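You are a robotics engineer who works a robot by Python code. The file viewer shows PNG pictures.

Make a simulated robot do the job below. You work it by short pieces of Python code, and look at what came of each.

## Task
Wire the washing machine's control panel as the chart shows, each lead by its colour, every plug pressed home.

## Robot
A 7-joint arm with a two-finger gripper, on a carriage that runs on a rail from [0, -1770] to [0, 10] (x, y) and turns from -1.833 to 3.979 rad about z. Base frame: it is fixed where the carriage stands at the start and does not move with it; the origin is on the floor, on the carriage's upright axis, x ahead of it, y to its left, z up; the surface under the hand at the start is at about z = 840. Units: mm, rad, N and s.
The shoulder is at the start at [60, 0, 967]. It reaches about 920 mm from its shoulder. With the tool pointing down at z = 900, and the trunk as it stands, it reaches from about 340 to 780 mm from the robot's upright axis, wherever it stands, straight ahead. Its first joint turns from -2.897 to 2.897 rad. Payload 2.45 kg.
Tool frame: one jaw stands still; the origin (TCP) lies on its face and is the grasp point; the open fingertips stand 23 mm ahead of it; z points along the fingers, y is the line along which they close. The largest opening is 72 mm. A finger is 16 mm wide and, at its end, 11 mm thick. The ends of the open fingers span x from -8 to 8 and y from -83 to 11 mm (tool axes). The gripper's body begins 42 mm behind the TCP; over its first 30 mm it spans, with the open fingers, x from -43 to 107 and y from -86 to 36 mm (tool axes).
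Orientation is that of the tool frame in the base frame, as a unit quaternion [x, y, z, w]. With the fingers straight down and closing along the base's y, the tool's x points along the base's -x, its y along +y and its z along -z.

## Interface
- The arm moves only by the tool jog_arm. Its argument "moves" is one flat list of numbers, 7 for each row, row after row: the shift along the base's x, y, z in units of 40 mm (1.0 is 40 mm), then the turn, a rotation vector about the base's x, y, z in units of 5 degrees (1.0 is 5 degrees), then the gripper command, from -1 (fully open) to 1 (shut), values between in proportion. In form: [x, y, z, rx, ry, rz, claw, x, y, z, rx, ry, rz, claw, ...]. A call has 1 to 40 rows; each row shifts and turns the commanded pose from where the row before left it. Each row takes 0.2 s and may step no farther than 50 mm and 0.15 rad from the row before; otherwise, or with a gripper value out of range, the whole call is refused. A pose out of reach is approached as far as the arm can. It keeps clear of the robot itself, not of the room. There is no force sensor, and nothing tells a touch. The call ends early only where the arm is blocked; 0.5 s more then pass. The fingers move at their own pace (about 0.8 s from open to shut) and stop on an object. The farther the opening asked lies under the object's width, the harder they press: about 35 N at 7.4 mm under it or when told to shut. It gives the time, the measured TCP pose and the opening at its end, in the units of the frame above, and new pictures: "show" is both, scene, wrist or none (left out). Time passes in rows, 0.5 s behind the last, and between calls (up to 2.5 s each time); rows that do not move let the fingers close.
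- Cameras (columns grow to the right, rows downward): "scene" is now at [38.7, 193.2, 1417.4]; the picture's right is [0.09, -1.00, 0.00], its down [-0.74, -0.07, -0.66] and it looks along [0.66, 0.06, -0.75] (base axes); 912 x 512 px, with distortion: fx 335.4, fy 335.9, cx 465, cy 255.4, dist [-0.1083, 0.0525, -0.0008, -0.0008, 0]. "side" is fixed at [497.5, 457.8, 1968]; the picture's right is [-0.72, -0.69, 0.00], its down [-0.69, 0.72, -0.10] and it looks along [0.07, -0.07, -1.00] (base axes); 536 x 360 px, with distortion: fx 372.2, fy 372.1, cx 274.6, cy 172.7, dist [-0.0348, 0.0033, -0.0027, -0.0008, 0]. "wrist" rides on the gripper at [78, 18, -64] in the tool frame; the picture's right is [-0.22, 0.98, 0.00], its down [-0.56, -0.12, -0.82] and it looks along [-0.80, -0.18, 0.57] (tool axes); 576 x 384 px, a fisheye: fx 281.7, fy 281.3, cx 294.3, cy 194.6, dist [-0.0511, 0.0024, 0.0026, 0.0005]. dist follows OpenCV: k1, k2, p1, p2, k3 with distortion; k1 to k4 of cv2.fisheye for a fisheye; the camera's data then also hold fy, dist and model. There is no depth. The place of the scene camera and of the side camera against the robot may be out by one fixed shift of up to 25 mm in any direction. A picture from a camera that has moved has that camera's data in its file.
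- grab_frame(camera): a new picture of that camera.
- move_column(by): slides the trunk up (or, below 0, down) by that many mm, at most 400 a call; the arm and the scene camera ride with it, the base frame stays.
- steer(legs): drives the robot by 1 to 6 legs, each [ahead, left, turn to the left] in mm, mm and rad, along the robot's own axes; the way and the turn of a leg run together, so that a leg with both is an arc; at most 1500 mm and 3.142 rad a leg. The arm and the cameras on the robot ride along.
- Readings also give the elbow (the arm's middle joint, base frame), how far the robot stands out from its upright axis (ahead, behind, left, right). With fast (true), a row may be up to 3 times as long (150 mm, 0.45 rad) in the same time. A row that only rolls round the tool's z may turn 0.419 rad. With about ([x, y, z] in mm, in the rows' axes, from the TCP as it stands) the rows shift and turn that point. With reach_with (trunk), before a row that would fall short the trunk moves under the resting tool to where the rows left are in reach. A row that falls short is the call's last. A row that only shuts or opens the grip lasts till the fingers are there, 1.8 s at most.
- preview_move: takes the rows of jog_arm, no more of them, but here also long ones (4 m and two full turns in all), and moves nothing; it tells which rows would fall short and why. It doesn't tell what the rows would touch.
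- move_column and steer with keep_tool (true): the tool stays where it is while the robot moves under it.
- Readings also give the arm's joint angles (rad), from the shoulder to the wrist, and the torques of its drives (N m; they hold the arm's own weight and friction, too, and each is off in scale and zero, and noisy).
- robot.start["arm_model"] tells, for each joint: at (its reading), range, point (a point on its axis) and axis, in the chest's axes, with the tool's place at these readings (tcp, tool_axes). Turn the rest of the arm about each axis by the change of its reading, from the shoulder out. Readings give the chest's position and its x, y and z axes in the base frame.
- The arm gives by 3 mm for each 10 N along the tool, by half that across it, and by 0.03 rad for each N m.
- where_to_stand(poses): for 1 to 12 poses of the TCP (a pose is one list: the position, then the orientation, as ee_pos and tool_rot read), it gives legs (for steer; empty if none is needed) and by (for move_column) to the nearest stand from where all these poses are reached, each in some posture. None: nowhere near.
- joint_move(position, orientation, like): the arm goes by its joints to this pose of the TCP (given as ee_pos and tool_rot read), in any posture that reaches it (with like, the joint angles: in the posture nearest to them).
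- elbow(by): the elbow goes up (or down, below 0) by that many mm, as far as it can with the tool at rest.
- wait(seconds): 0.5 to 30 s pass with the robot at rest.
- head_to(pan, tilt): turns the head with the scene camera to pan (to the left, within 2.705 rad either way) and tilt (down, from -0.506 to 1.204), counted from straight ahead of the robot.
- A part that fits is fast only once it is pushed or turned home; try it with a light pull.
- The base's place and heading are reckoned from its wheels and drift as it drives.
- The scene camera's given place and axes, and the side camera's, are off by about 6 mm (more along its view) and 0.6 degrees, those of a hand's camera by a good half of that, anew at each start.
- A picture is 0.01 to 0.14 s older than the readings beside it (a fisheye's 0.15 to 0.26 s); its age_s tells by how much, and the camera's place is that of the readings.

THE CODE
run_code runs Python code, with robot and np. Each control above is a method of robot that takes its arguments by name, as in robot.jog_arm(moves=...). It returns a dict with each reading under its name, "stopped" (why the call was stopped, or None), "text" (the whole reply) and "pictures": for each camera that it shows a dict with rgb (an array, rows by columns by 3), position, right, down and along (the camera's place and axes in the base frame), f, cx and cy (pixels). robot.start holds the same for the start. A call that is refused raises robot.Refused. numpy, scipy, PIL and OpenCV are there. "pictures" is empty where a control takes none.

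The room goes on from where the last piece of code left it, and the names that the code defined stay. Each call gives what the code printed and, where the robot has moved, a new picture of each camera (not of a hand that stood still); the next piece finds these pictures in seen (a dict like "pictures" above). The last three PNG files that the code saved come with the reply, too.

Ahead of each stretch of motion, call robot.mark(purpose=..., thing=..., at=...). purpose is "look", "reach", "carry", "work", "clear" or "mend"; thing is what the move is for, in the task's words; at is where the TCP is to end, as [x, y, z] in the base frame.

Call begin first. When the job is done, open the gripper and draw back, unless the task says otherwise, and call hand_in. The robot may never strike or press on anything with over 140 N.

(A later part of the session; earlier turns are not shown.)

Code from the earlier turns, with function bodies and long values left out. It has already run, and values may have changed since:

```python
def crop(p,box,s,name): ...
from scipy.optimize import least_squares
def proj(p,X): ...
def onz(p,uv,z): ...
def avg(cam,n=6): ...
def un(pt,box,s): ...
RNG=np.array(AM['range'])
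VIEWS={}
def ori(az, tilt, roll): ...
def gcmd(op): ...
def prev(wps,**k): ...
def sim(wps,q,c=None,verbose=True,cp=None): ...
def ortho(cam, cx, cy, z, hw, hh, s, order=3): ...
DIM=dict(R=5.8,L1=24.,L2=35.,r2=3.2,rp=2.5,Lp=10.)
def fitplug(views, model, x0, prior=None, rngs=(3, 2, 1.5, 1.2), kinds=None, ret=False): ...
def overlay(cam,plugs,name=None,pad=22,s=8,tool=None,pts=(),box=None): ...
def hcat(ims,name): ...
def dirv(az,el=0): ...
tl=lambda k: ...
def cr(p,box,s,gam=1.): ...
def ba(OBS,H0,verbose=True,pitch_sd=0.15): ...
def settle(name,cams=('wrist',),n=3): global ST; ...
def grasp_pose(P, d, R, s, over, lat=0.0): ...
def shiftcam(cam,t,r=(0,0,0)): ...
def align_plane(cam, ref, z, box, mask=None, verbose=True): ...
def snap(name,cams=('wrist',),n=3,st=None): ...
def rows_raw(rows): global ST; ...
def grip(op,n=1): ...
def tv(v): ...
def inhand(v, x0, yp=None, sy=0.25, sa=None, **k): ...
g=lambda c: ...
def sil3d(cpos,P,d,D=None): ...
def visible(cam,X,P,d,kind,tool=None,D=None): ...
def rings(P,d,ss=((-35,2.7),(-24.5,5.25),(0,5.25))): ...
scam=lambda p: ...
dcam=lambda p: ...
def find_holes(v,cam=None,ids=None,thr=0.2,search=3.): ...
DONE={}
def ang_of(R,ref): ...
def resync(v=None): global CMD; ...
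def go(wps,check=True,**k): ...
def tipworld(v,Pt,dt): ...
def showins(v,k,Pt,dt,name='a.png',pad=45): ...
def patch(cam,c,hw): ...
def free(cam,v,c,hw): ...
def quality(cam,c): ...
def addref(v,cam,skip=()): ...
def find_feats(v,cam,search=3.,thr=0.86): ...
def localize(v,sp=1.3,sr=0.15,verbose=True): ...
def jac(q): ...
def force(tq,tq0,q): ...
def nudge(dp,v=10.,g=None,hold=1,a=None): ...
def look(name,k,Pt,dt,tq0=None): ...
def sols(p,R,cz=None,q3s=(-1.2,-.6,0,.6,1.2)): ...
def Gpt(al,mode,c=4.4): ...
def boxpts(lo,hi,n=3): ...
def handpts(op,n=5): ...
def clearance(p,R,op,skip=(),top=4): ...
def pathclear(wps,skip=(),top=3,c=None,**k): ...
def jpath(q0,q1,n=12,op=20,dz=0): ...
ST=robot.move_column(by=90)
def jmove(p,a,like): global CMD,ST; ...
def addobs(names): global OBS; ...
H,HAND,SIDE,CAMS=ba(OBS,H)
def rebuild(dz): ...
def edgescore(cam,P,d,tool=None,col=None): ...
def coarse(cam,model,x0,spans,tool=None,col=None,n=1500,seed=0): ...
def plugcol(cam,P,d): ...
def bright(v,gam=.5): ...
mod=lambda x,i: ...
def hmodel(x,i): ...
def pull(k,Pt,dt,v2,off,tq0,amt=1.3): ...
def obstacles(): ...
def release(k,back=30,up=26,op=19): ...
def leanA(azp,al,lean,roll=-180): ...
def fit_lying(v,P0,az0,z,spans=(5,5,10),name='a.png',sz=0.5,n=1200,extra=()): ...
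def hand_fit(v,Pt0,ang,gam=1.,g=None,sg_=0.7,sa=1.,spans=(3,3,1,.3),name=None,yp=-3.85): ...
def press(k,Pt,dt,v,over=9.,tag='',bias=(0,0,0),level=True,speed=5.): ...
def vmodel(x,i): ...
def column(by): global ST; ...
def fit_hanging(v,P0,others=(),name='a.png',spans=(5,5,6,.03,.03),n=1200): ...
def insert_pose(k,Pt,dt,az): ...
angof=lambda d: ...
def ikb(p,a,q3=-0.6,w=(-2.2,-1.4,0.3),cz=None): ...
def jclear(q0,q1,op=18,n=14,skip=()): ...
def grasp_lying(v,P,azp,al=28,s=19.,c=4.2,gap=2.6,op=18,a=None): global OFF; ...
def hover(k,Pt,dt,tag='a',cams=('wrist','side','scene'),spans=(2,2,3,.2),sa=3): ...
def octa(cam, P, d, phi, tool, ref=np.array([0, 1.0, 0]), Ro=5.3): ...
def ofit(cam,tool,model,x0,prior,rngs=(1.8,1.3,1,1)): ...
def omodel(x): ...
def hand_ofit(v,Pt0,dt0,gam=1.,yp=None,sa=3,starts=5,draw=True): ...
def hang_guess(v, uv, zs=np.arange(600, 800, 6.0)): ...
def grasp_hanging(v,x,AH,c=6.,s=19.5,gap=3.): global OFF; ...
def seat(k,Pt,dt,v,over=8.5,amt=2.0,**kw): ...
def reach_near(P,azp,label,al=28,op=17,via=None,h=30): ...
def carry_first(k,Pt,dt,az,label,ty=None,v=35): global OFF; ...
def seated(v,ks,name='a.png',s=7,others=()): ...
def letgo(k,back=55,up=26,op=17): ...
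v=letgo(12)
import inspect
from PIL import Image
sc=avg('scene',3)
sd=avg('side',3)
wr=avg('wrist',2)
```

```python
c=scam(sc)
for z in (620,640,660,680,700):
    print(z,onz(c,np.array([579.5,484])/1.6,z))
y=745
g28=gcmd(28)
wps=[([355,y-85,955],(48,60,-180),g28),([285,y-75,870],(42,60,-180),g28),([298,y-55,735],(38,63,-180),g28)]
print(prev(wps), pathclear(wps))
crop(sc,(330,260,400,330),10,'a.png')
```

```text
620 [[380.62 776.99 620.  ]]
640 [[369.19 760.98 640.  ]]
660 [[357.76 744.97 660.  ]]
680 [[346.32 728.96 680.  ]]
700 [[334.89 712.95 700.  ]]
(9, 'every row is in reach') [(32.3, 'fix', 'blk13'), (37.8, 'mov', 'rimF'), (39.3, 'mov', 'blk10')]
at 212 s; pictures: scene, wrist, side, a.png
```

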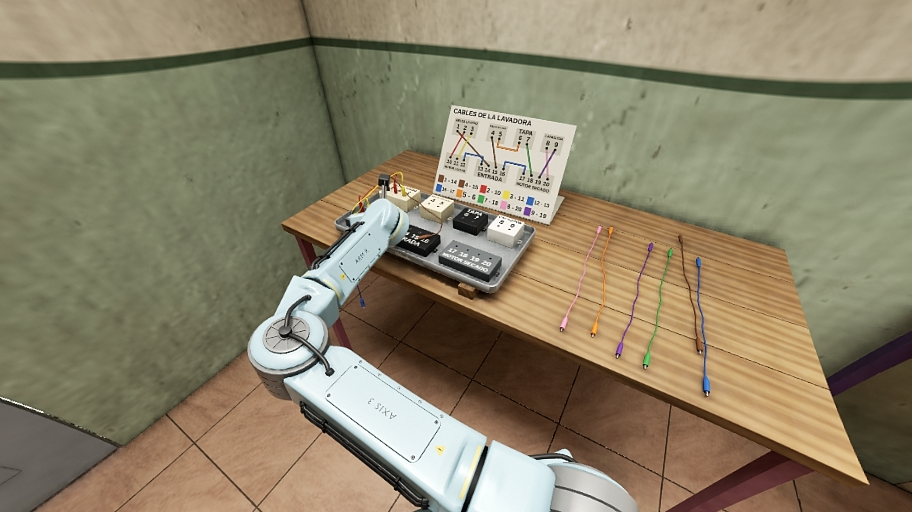

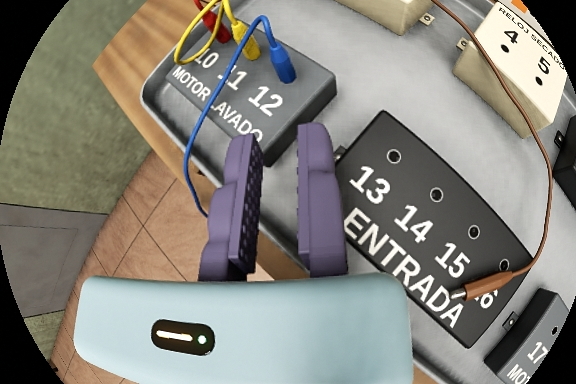

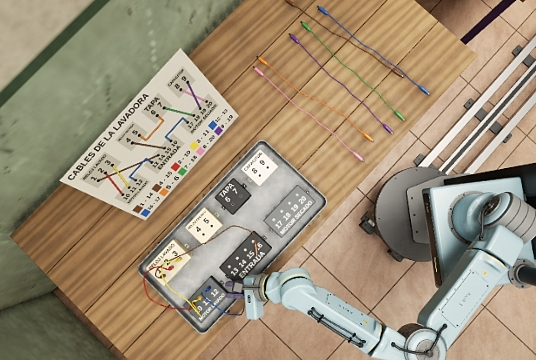

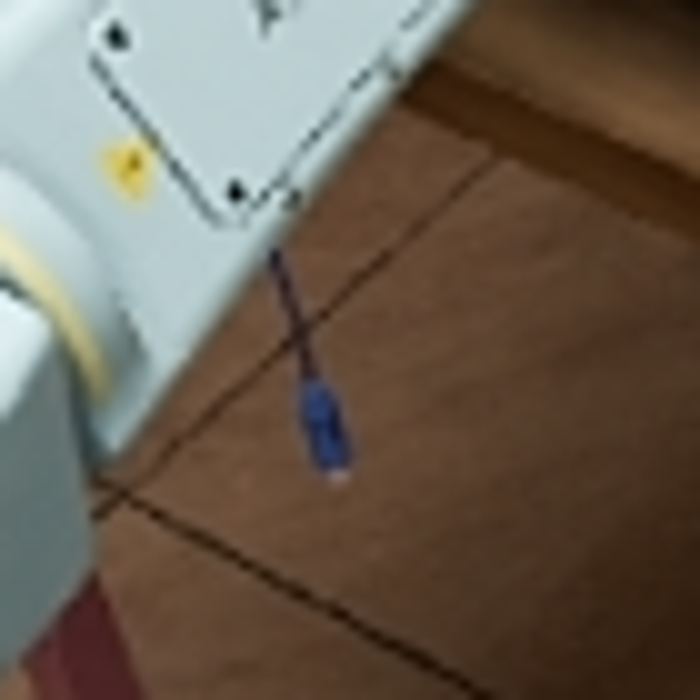

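```python
robot.mark(purpose="reach",thing="free plug of the blue lead 12-13",at=[350.,738.,668.])
go(wps,v=45)
v=settle('h13a',('wrist','scene')); localize(v)
crop(v['pics']['wrist'],(0,0,576,384),2,'a.png')
```

```text
t 214.6 n 9 pos [298.5 688.2 737. ] err [ 0.5 -1.8  2. ] rot err [-0.02  0.21 -0.34] op 28.0 q [-1.16  1.8  -1.38  1.56 -0.62 -0.42 -0.58] chestz 987.5
feats 0 holes [] rms 0.00 true [298.7  689.05 738.39] +- [1.3 1.3 1.3] true-cmd [ 0.7  -0.95  3.39] [-0.09  0.25 -0.36] true-read [0.3  0.75 1.39]
at 215 s; pictures: scene, wrist, side, a.png
```

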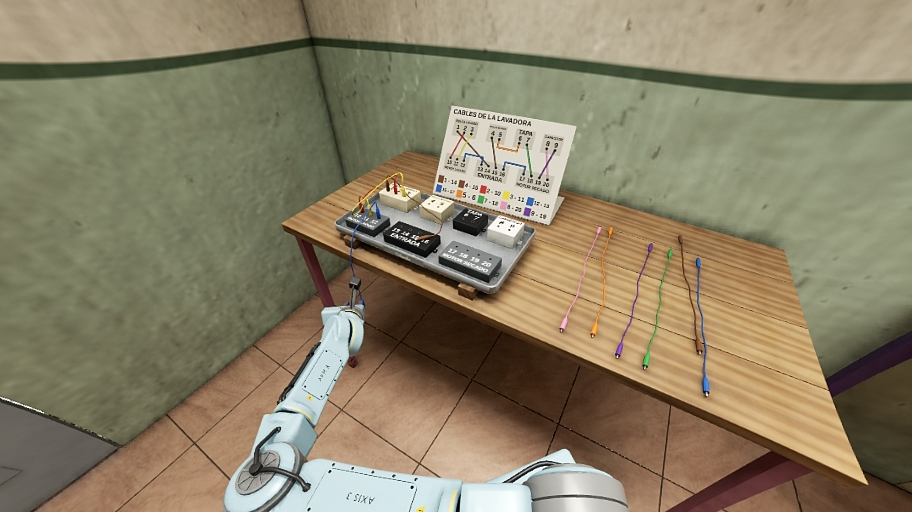

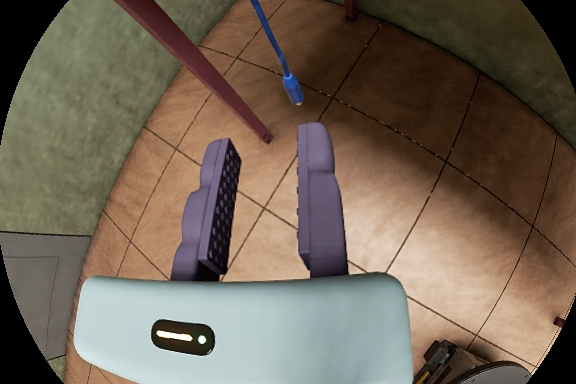

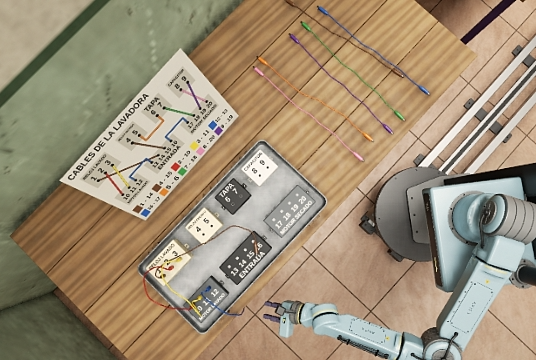

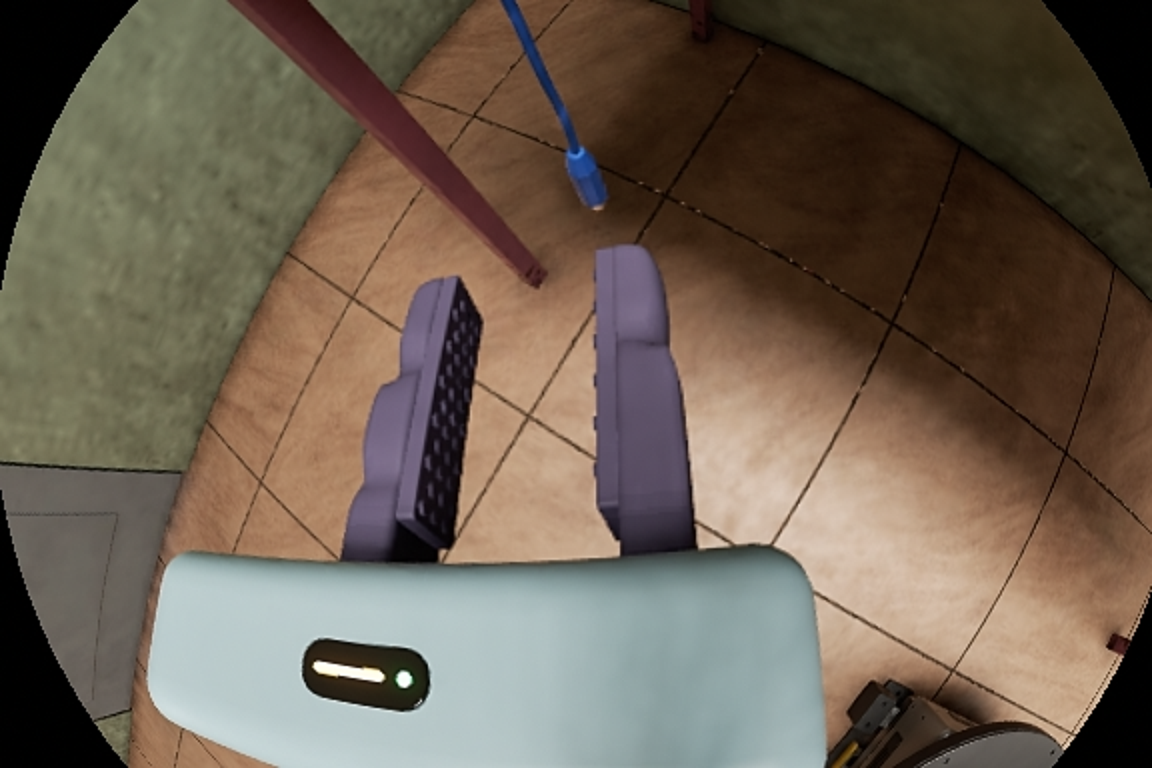

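```python
x=hang_guess(v,np.array([586,180])/2)
cS=scam(sc)
print('scene ray', onz(cS,np.array([362.5,302.7]),x[2]+15))
im=overlay(v['cam'],[vmodel(x,0)[:2]],'a.png',pad=14,tool=(*v['loc'],v['op']),s=8)
```

```text
guess [357.86 746.37 649.8    0.02   0.03] [0.61 0.78 1.9  0.01 0.01] rms 0.26
scene ray [[354.89 739.72 664.8 ]]
at 215 s; pictures: a.png
```

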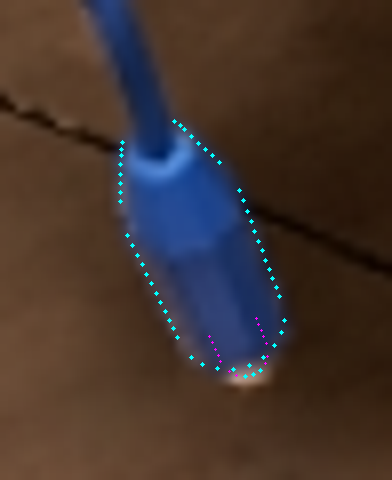

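```python
AH=(38,63,-180); R=ori(*AH); G,dG=Gpt(27,'A',6.5)
pk=x[:3]+[0,0,19.5]-R@(G+[0,-4,0]); OFF=np.array([.5,-.5,2.])
wps=[(pk-32*dirv(38)-OFF,AH,gcmd(22))]
print(pk,prev(wps+[(pk,AH,gcmd(22))]),pathclear(wps+[(pk,AH,gcmd(22))]))
go(wps,v=30)
v=settle('h13b',('wrist',)); localize(v)
x,im=fit_hanging(v,x,spans=(4,4,8,.03,.03))
```

```text
[348.84 729.29 672.62] (4, 'every row is in reach') [(14.8, 'cam', 'table'), (35.1, 'arm', 'table'), (44.2, 'cam', 'frame')]
t 216.4 n 4 pos [323.2 709.7 670.7] err [ 0.08 -0.39  0.08] rot err [ 0.2  -0.15 -0.28] op 22.6 q [-1.04  1.89 -1.35  1.33 -0.64 -0.27 -0.58] chestz 987.5
feats 0 holes [] rms 0.00 true [323.63 710.09 672.23] +- [1.3 1.3 1.3] true-cmd [0.51 0.   1.61] [ 0.19 -0.16 -0.29] true-read [0.43 0.39 1.33]
hanging [358.06 746.78 645.18   0.02   0.05] [0.23 0.36 0.8  0.01 0.01] rms 0.26 score 15.0
at 217 s; pictures: scene, wrist, side, a.png
```

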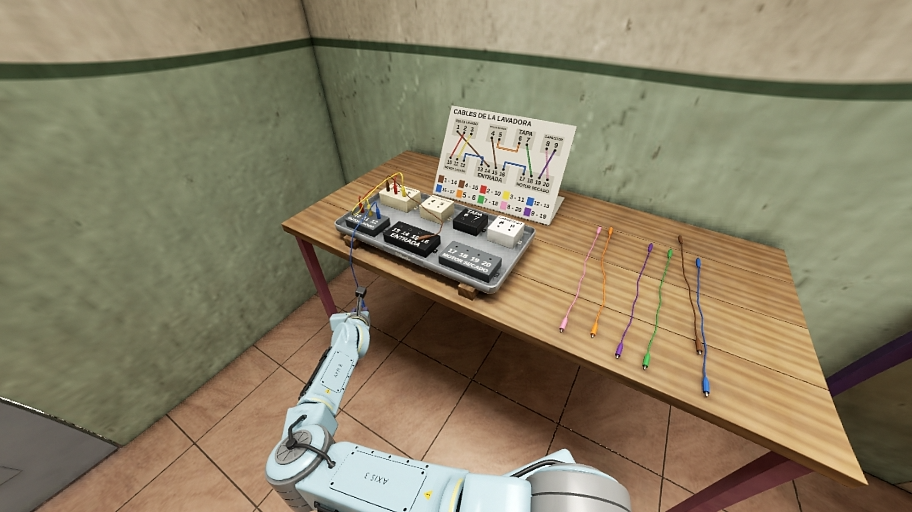

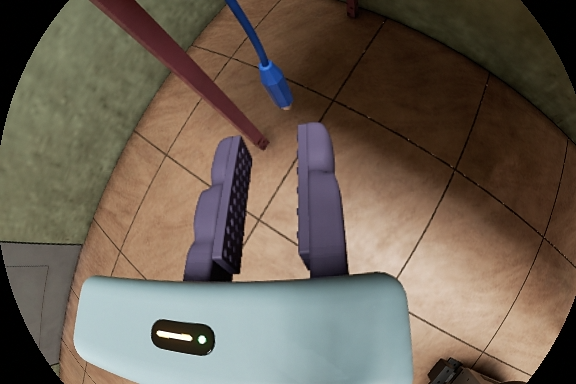

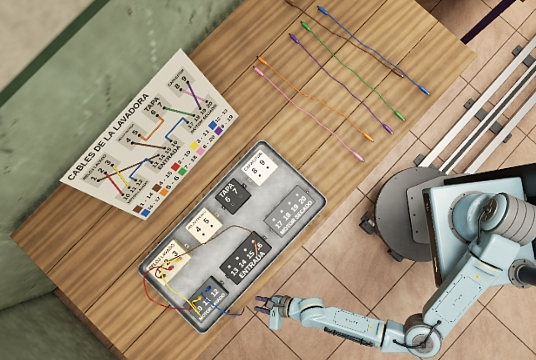

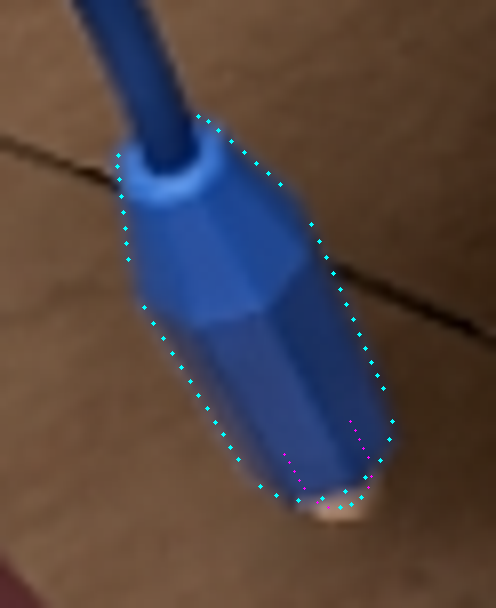

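```python
va=VIEWS['h13a']; vb=VIEWS['h13b']
V=[(w['cam'],(*w['loc'],w['op'])) for w in(va,vb)]
xj,sg,e=fitplug(V,vmodel,x,prior=lambda x:np.r_[x[3:]/.1],rngs=(2,1.5,1,1)); print(xj,sg,e)
hcat([overlay(c,[vmodel(xj,0)[:2]],None,pad=14,tool=t,s=8) for c,t in V],'a.png')
print(DIM)
```

```text
[358.58 747.56 644.48   0.03   0.05] [0.21 0.29 0.63 0.   0.01] 0.3853579076336094
{'R': 5.15, 'L1': 24.5, 'L2': 35.3, 'r2': 2.7, 'rp': 2.4, 'Lp': 9.9}
at 217 s; pictures: a.png
```

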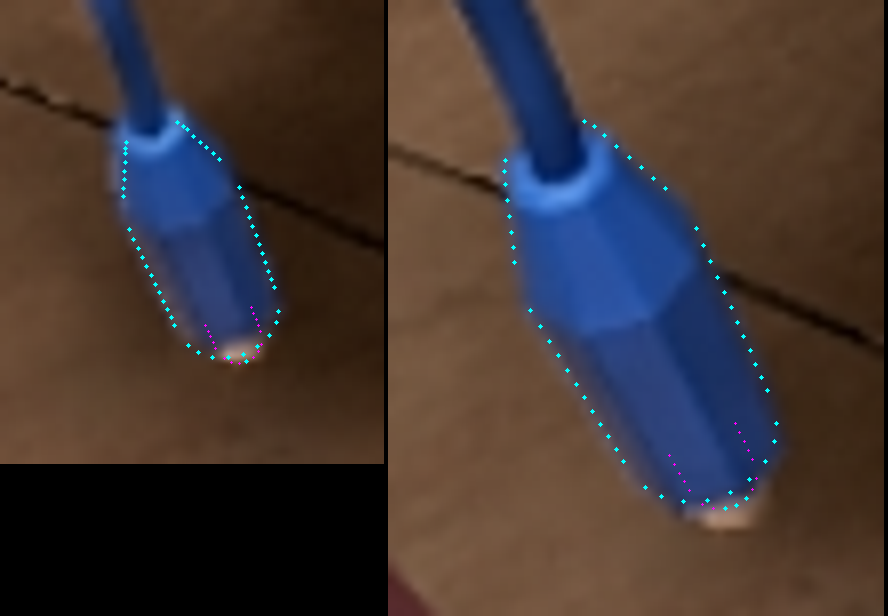

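```python
v=vb
Pt0,dG=grasp_hanging(v,x,AH=(38,63,-180),c=6.8)
v=settle('g13',('wrist',)); print(Pt0,angof(dG))
Pt,dt,im=hand_fit(v,Pt0,angof(dG),sa=4,name='a.png')
```

```text
grasp [348.17 729.76 668.29] [(20.4, 'cam', 'table'), (40.2, 'arm', 'table')]
t 218.1 n 5 pos [349.5 729.  668. ] err [ 1.85 -0.76  1.32] rot err [ 0.03  0.   -0.05] op 17.9 q [-0.94  1.86 -1.32  1.19 -0.73 -0.2  -0.6 ] chestz 987.5
opening 8.8 None
[-12.3   -3.9   26.78] 150.22423627907403
in hand [-13.98  30.27 151.02  -3.9 ] [0.88 0.92 0.45 0.29] rms 0.32 g 19.33 shoulder beyond pad 8.8
at 219 s; pictures: scene, wrist, side, a.png
```

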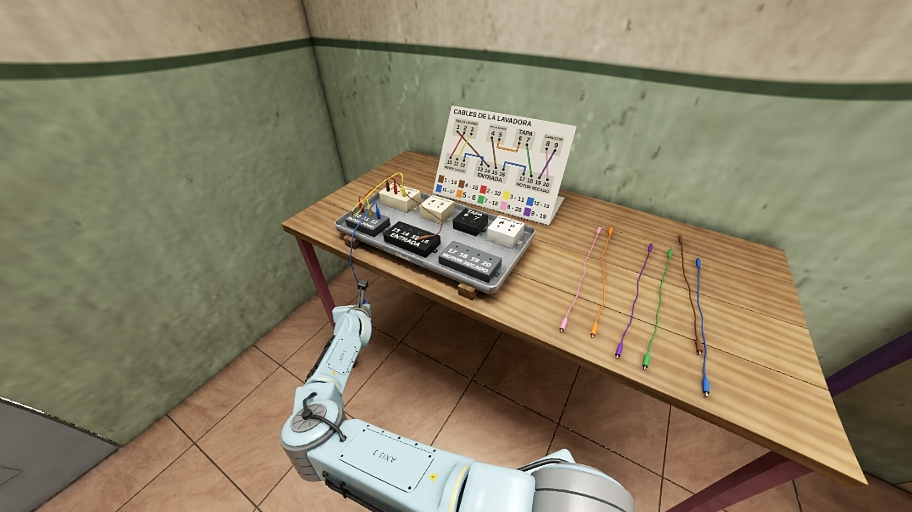

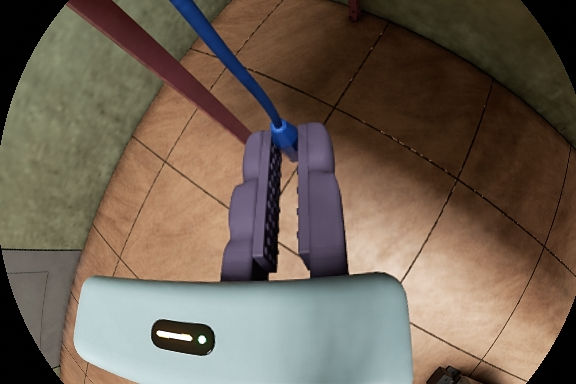

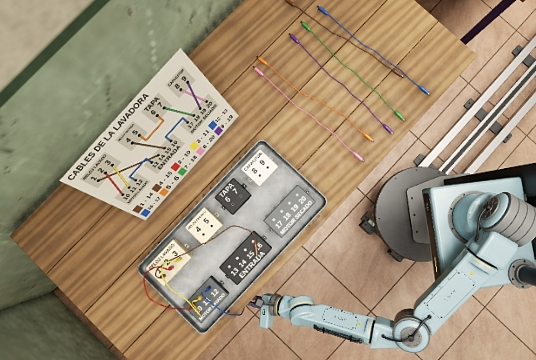

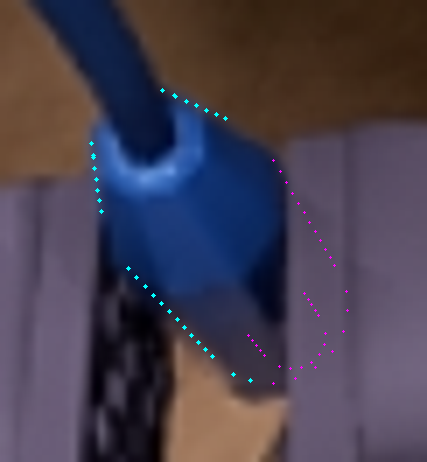

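```python
Pt=0.6*Pt+0.4*Pt0; print(Pt)
OFF=np.array([0.2,0.6,1.2]); home,AI=insert_pose(13,Pt,dt,40); print(home,AI,clearance(home,ori(*AI),9,top=4))
y=746
w1=[([308,y-35,725],(38,63,-180),1),([278,y-40,865],(44,61,-180),1),([315,y-15,1030],(50,61,-180),1),([405,y-15,1075],(50,61,-180),1)]
w2=[(home+[-12,25,75],(43,61,-180),1),(home+[0,0,25]-OFF,AI,1)]
print(prev(w1+w2+[(home-[0,0,9],AI,1)],v=40),pathclear(w1+w2))
robot.mark(purpose="carry",thing="blue plug to socket 13",at=[float(a) for a in home])
go(w1,v=38)
v=settle('c13',('wrist','side','scene'))
hcat([cr(v['pics']['scene'],(310,130,450,290),5),ortho(dcam(v['pics']['side']),470,700,915,170,160,2.4)],'a.png')
```

```text
[-13.31  -3.9   28.88]
[474.53 643.61 928.45] (40, np.float64(61.01783982059396), -180) [(7.5, 'fix', 'blk13'), (7.5, 'mov', 'blk13'), (13.9, 'box', 'blk13'), (17.4, 'box', 'rimF')]
(19, 'every row is in reach') [(21.5, 'cam', 'table'), (32.5, 'fix', 'blk13'), (32.5, 'mov', 'blk13')]
t 222.7 n 14 pos [ 407.1  730.6 1075.9] err [ 2.1 -0.4  0.9] rot err [-0.03 -0.07  0.23] op 8.8 q [-0.81  1.2  -1.51  1.23 -1.14 -0.81 -0.47] chestz 986.7
at 223 s; pictures: scene, wrist, side, a.png
```

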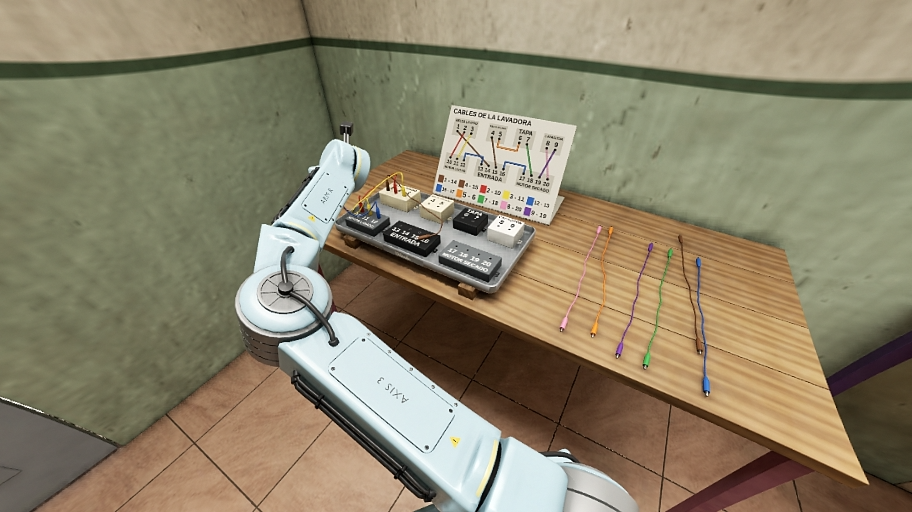

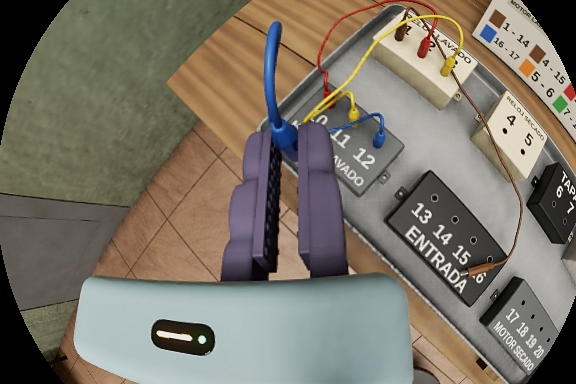

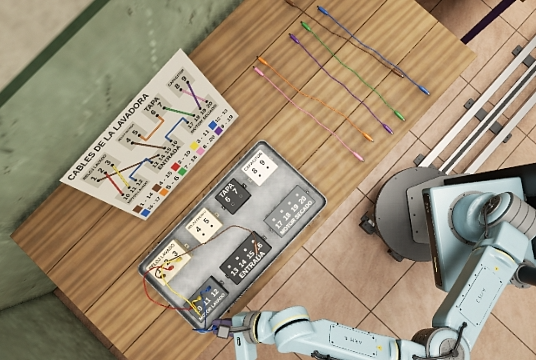

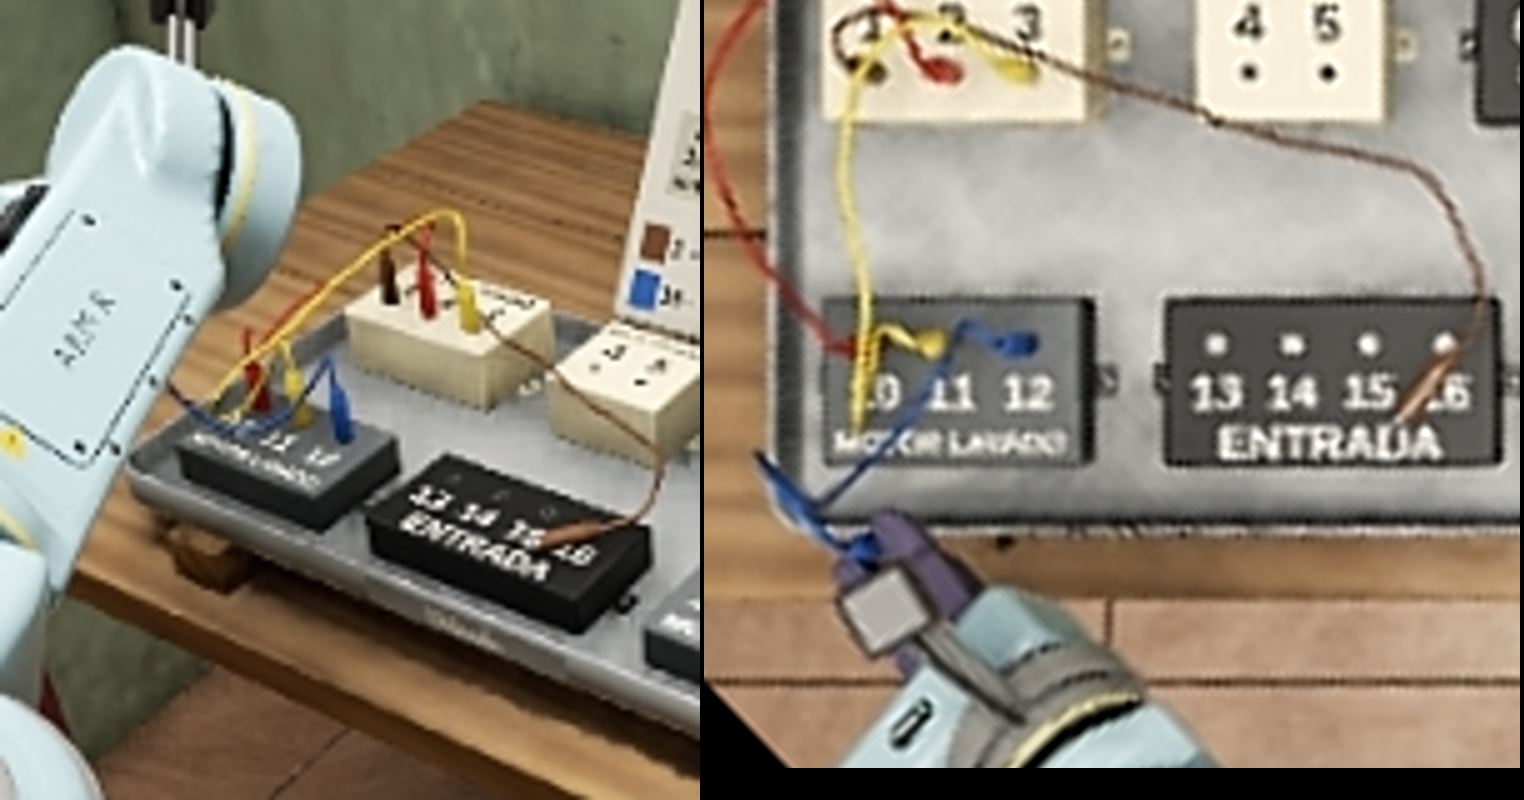

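```python
w2=[([432,700,1020],(46,61,-180),1),(home+[-6,10,50],(41,61,-180),1),(home+[0,0,24]-OFF,AI,1)]
go(w2,v=28)
v,Pt2,dt2=hover(13,Pt,dt)
```

```text
t 225.3 n 8 pos [473.9 642.9 951.6] err [-0.43 -0.11  0.35] rot err [0.08 0.11 0.15] op 8.8 q [-0.79  1.36 -1.45  1.53 -0.75 -0.75 -0.82] chestz 984.4
feats 22 holes [4, 5, 6, 15, 17, 18] rms 0.09 true [475.5  643.68 952.06] +- [0.08 0.08 0.08] true-cmd [1.17 0.67 0.81] [ 0.03  0.02 -0.02] true-read [1.5  0.48 0.56]
in hand [-13.8   27.45 153.96  -3.57] [1.34 1.38 0.69 0.46] rms 0.28 g 17.33 shoulder beyond pad 7.2
tip-hole [-0.35 -1.45 13.99] axis deg [-2.27 -1.86]
at 226 s; pictures: scene, wrist, side, a.png
```

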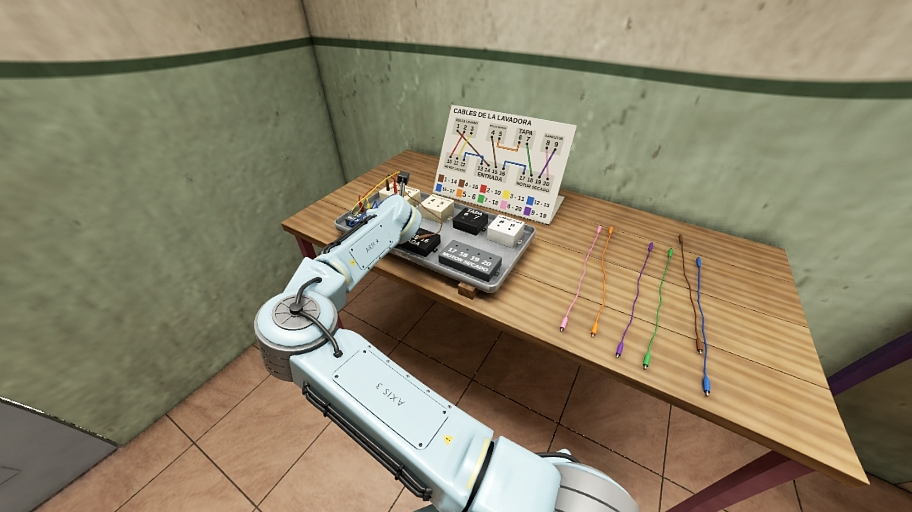

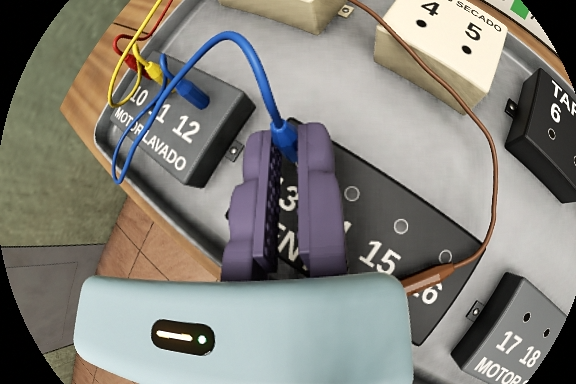

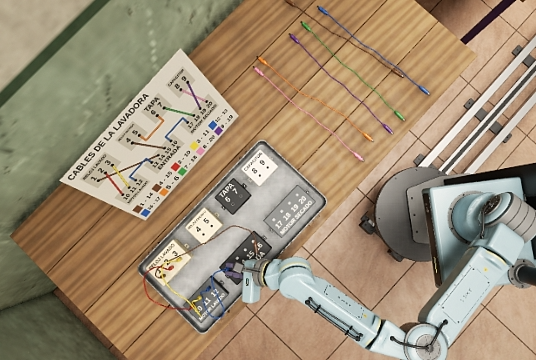

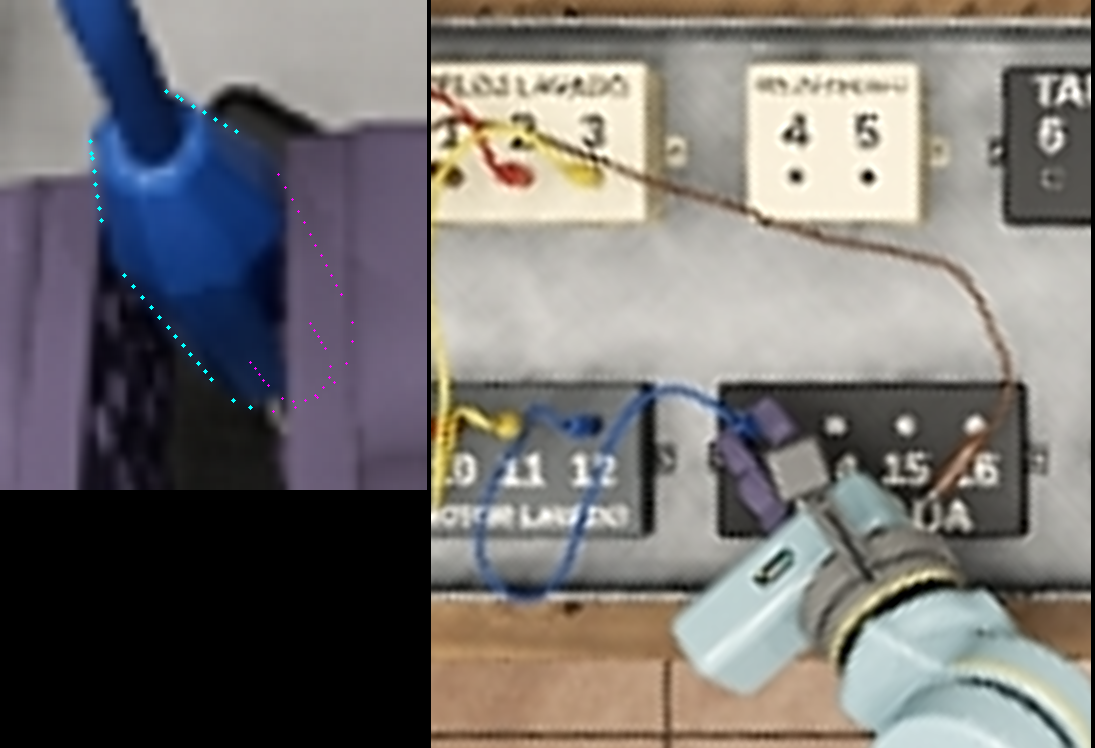

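```python
vg=VIEWS['g13']; box=(262,112,312,182)
print('hole px',proj(v['cam'],H[13][None]))
hcat([cr(vg['pics']['wrist'],box,12,.7),cr(v['pics']['wrist'],box,12,.55),cr(VIEWS['h13b']['pics']['wrist'],(250,50,300,120),12,.7)],'a.png')
```

```text
hole px [[302.31 161.91]]
at 226 s; pictures: a.png
```

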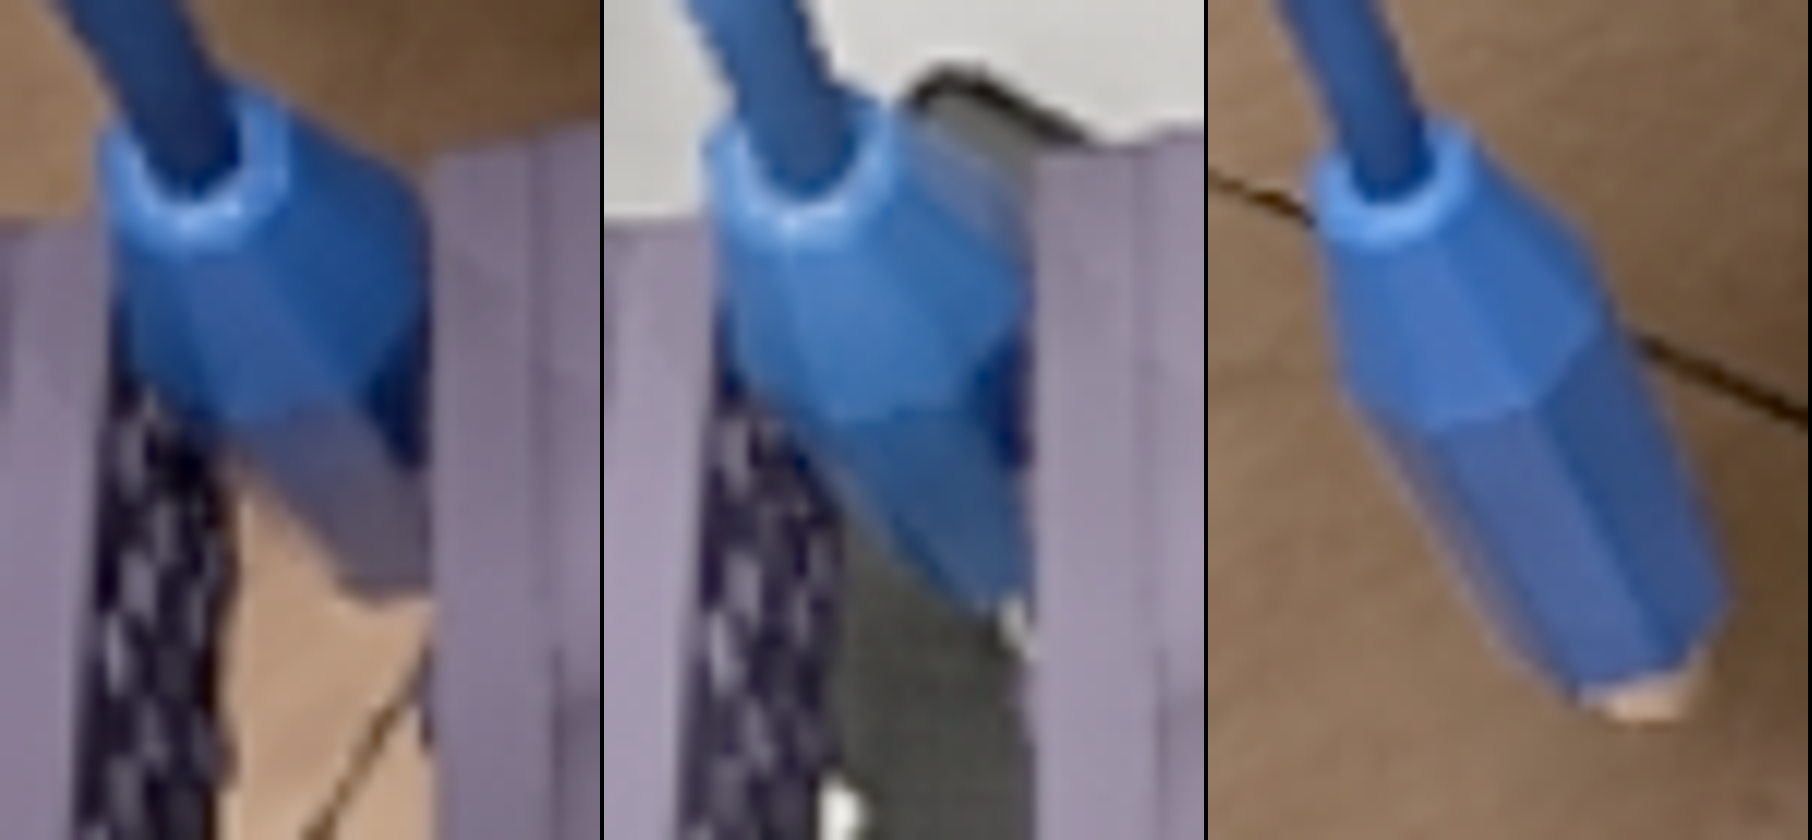

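```python
def octv(P,d,phi,s,i,Rv=5.4,e0=np.array([0,1.,0])):
    a=e0-d*(e0@d); a/=np.linalg.norm(a); b=np.cross(d,a); t=phi+i*np.pi/4
    return P+s*d+Rv*(np.cos(t)*a+np.sin(t)*b)
# calibrate on the free-hanging view
vb=VIEWS['h13b']; U=np.array([un(p,(250,50,300,120),12) for p in [(182,178),(222,425),(322,410),(390,325),(372,700),(462,680),(514,605)]]).reshape(-1,2)
best=None
for sgn in(1,-1):
  for ph in np.arange(0,6.28,.4):
    def f(z):
        P,d,_=vmodel(z[:5],0); X=[P-35.3*d]+[octv(P,d,z[5],-24.5,sgn*i,z[6]) for i in range(3)]+[octv(P,d,z[5],0,sgn*i,z[6]) for i in range(3)]
        return np.r_[(proj(vb['cam'],np.array(X))-U).ravel()/.4,(z[2]-644.8)/1.,(z[6]-5.4)/.3]
    s=least_squares(f,[*x,ph,5.4])
    if best is None or s.cost<best[0]: best=(s.cost,sgn,s.x,s.fun)
print(best)
def vert_fit(v,box,sc,rear,top,bot,x0,yp=-3.85,Rv=5.4):
    c=tv(v)[0]; pts=[rear]+[p for i,p in top]+[p for i,p in bot]; U=np.array([un(p,box,sc) for p in pts]).reshape(-1,2); best=None
    for sgn in(1,-1):
      for ph in np.arange(0,6.28,.8):
        def f(z):
            P,d,_=hmodel(z[:4],0); X=[P-35.3*d]+[octv(P,d,z[4],-24.5,sgn*i,Rv) for i,p in top]+[octv(P,d,z[4],0,sgn*i,Rv) for i,p in bot]
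            return np.r_[(proj(c,np.array(X))-U).ravel()/.4,(z[3]-yp)/.25,(z[0]-x0[0])/2,(z[1]-x0[1])/2]
        s=least_squares(f,[*x0,yp,ph])
        if best is None or s.cost<best[0]: best=(s.cost,sgn,s.x,np.sqrt(np.diag(np.linalg.inv(s.jac.T@s.jac))),s.fun)
    z=best[2]; P,d,_=hmodel(z,0); print('vert',z,best[3],'cost %.1f'%best[0],'g %.2f'%(z[0]*np.sin(np.radians(z[2]))-z[1]*np.cos(np.radians(z[2]))),'tip',P+9.9*d); return P,d
Pv,dv=vert_fit(vg,box,12,(195,165),[(0,(225,428)),(1,(348,402))],[(0,(365,603))],[-13.3,28.5,152])
for P_,d_ in((Pt2,dt2),(np.array([-13.98,-3.9,30.27]),hmodel([0,0,151.02,0],0)[1]),(Pv,dv)): print(tipworld(v,P_,d_)[0]-H[13])
```

```text
(np.float64(6.363179098488595), -1, array([357.97, 746.78, 644.24,   0.01,   0.02,   4.39,   5.06]), array([-0.6 , -1.98,  0.13,  1.92,  0.82, -0.3 , -0.22,  1.05,  0.15, -0.64, -0.22, -0.68, -0.09,  0.56, -0.56, -1.12]))
vert [-15.13  29.84 152.49  -3.89   1.97] [0.8  0.7  0.49 0.2  0.03] cost 3.9 g 19.48 tip [-23.91  -3.89  34.42]
[-0.35 -1.45 13.99]
[ 1.65  0.66 12.45]
[ 0.75 -0.11 11.66]
at 226 s; pictures: none, as the robot has not moved
```

```python
Pt=0.7*Pv+0.3*Pt2; dt=hmodel([0,0,152.7,0],0)[1]
ok=seat(13,Pt,dt,v); print(ok)
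```

```text
i13_p nf 10 tip-hole [  0.5    0.22 -11.27] axis [0.59 0.6 ] true-cmd [1.25 0.55 7.75] F [ 3.33  4.34 12.07] [  0.28 -19.08  -4.52  -0.82] op 8.8
   lag [ 0.07 -0.12  6.94]
in hand [-14.08  27.77 154.28  -3.71] [0.9  0.92 0.51 0.3 ] rms 0.26 g 18.21 shoulder beyond pad 7.5
i13_q nf 11 tip-hole [  0.42   0.16 -11.26] axis [-0.11 -0.41] true-cmd [ 1.56  1.23 -0.76] F [ 3.    0.35 -5.3 ] [ -1.25 -29.03 -12.42  -3.78] op 8.8
   lag [ 0.39  0.56 -1.57]
True
at 230 s; pictures: scene, wrist, side, a.png
```

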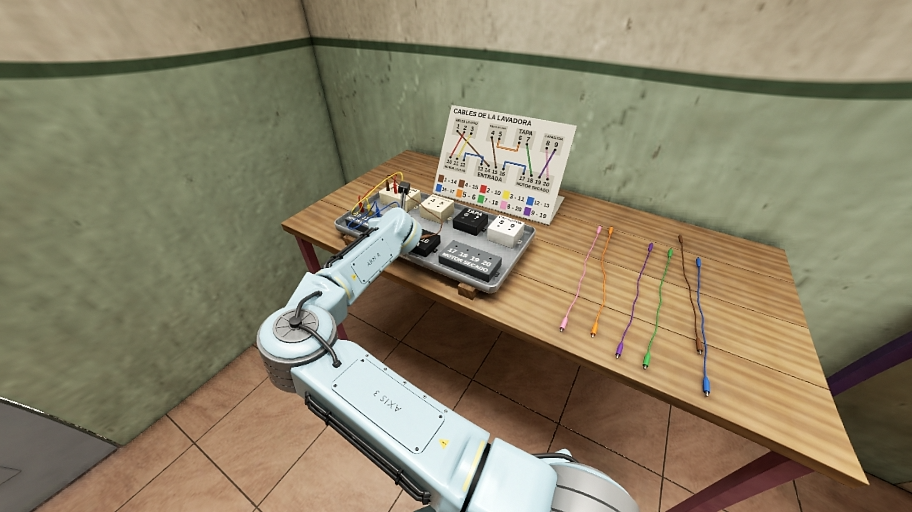

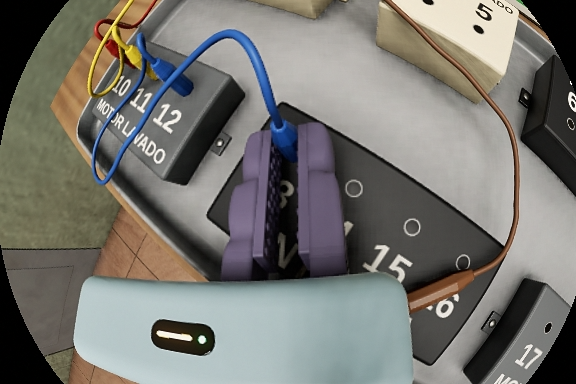

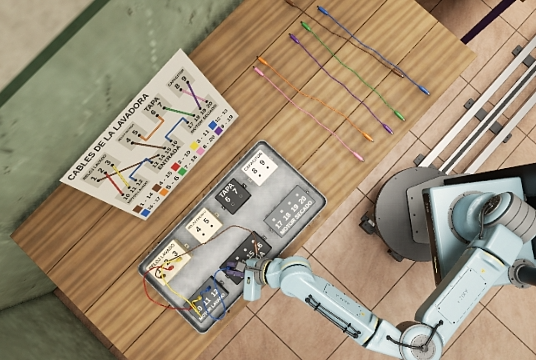

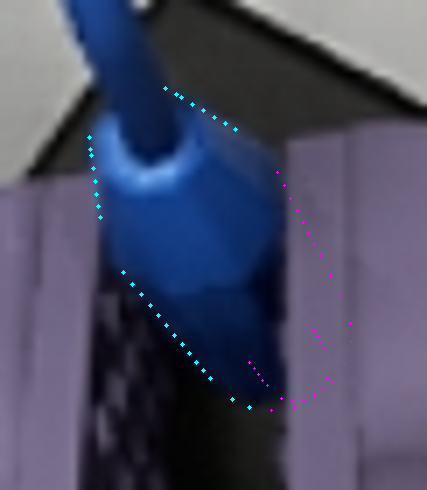

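```python
DONE[13]='blue'; v=letgo(13); seated(v,[13,12])
Pb,azb,im=fit_lying(v,[461,575],141,907.7,spans=(6,6,10),name='b.png')
```

```text
opening 17.2 None
t 232.0 n 4 pos [433.7 606.6 954. ] err [1.12 1.15 0.51] rot err [-0.33  0.12  0.09] op 17.2 q [-0.92  1.36 -1.49  1.76 -0.59 -0.83 -0.94] chestz 985.1
feats 28 holes [6, 7, 14, 15, 17, 18] rms 0.15 true [434.   606.81 954.41] +- [0.06 0.09 0.09] true-cmd [1.42 1.36 0.92] [-0.26  0.09 -0.13] true-read [0.3  0.61 0.41]
13 blue shoulder above block 0.92 +- 0.41 tilt [3.4 1.4] rms 0.24
12 blue shoulder above block 0.27 +- 0.34 tilt [1.1 2.5] rms 0.20
plug [457.16 578.43 142.57 905.75] [0.3  0.17 0.23 0.96] rms 0.46 score 15.0
at 233 s; pictures: scene, wrist, side, a.png, b.png
```

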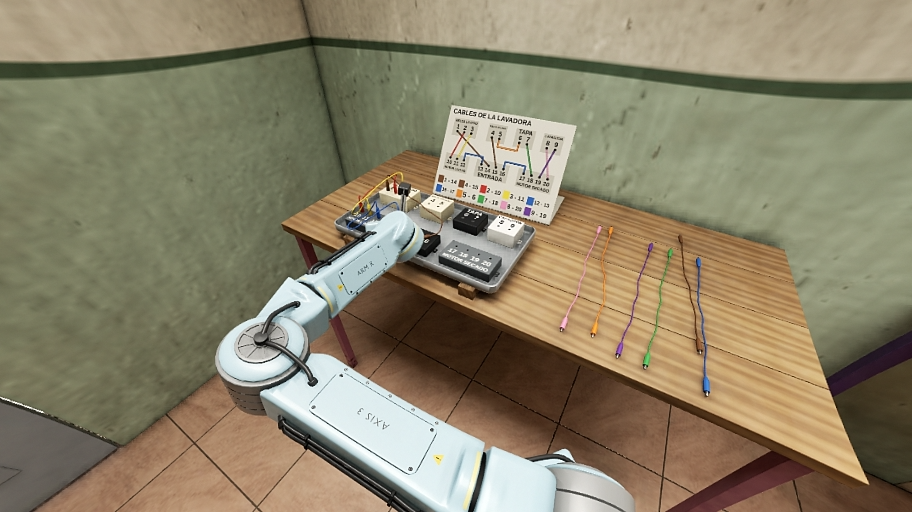

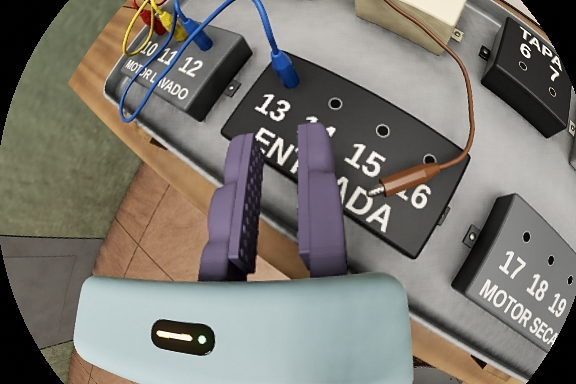

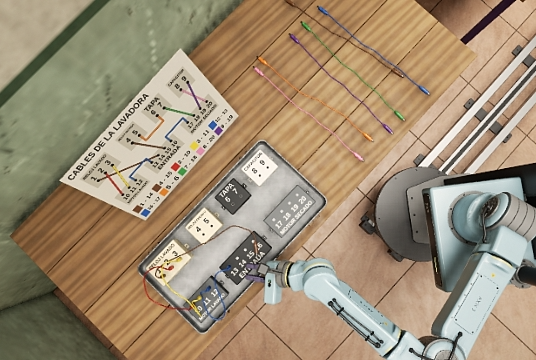

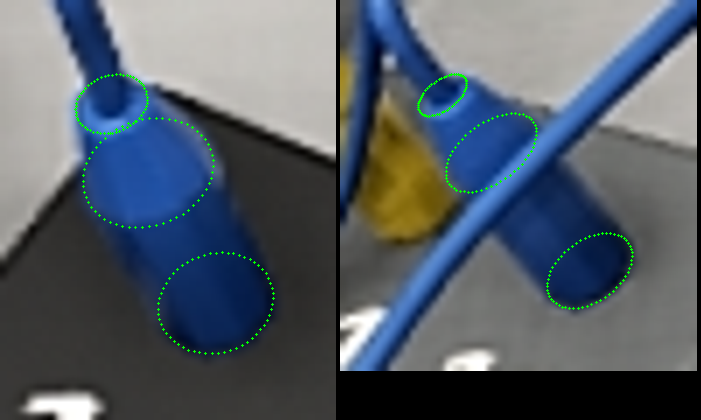

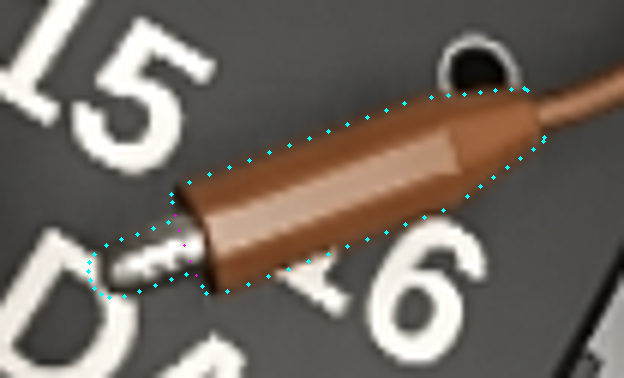

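```python
V=[(w['cam'],(*w['loc'],w['op'])) for w in(VIEWS['r13'],VIEWS['r12'])]
def lmod(x,i): d=dirv(x[3])*np.cos(np.radians(x[4]))+[0,0,np.sin(np.radians(x[4]))]; return x[:3],d,DIM
xb,sg,e=fitplug(V,lmod,[458,578,907.5,142.5,0],prior=lambda x:[x[4]/3],rngs=(2,1.5,1,1)); print(xb,sg,e)
hcat([overlay(c,[lmod(xb,0)[:2]],None,pad=14,tool=t,s=6) for c,t in V],'a.png')
azp=xb[3]; Pb=np.r_[xb[:2],907.6]
G,dG=Gpt(28,'A',4.2); A1=(azp-180,-28,-180); R=ori(*A1); pk=Pb-19*dirv(azp)-R@(G+[0,-2.6,0]); gq=gcmd(17)
print(pk,clearance(pk,R,17))
for mids in ([([440,585,1000],(25,40,-180),gq),([462,572,1005],(-15,0,-180),gq)],[([440,585,1000],(45,30,-180),gq),([462,572,1005],(10,-10,-180),gq)],[([440,585,1000],(10,50,-180),gq),([462,572,1005],(-30,15,-180),gq)]):
    wps=mids+[(pk+[0,0,30],A1,gq)]
    print(prev(wps+[(pk,A1,gq)]),pathclear(wps))
    sim(wps,ST['joint angles'])
print(RNG)
```

```text
[456.56 578.8  908.38 142.01   1.05] [0.1  0.1  0.34 0.2  0.76] 0.46590328975229356
[470.48 559.68 927.46] [(0.6, 'fix', 'blk13'), (0.6, 'mov', 'blk13'), (27.5, 'fix', 'floor'), (27.5, 'mov', 'floor')]
(18, 'every row is in reach') [(31.8, 'fix', 'blk13'), (31.8, 'mov', 'blk13'), (47.0, 'mov', 'rimF')]
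[440, 585, 1000] (25, 40, -180) [-0.84  1.18 -1.51  1.52 -1.5  -1.   -0.03] err 0.0 step 0.29
[462, 572, 1005] (-15, 0, -180) [-0.35  1.07 -1.05  0.84 -1.67 -1.9   1.39] err 0.0 step 0.20
[470.48 559.68 957.46] (np.float64(-37.9935422859233), -28, -180) [-0.14  1.05 -0.73  0.94 -1.46 -1.92  1.66] err 0.0 step 0.09
(20, 'every row is in reach') [(31.8, 'fix', 'blk13'), (31.8, 'mov', 'blk13'), (45.2, 'mov', 'rimF')]
[440, 585, 1000] (45, 30, -180) [-0.73  1.09 -1.4   1.45 -1.42 -1.23 -0.32] err 0.0 step 0.21
[462, 572, 1005] (10, -10, -180) [-0.19  1.11 -0.85  0.6  -1.55 -2.2   1.24] err 0.0 step 0.25
[470.48 559.68 957.46] (np.float64(-37.9935422859233), -28, -180) [-0.14  1.05 -0.73  0.94 -1.45 -1.92  1.66] err 0.0 step 0.11
(19, 'every row is in reach') [(31.8, 'fix', 'blk13'), (31.8, 'mov', 'blk13'), (46.9, 'mov', 'rimF')]
[440, 585, 1000] (10, 50, -180) [-0.9   1.31 -1.61  1.51 -1.68 -0.87  0.33] err 0.0 step 0.32
[462, 572, 1005] (-30, 15, -180) [-0.48  1.12 -1.23  0.91 -1.8  -1.77  1.59] err 0.0 step 0.20
[470.48 559.68 957.46] (np.float64(-37.9935422859233), -28, -180) [-0.14  1.05 -0.72  0.94 -1.46 -1.92  1.66] err 0.0 step 0.09
[[-2.86  2.86]
 [-1.47  2.06]
 [-2.57  2.57]
 [ 0.03  2.57]
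 [-2.86  2.86]
 [-2.86  2.86]
 [-3.    3.  ]]
at 233 s; pictures: scene, wrist, side, a.png
```

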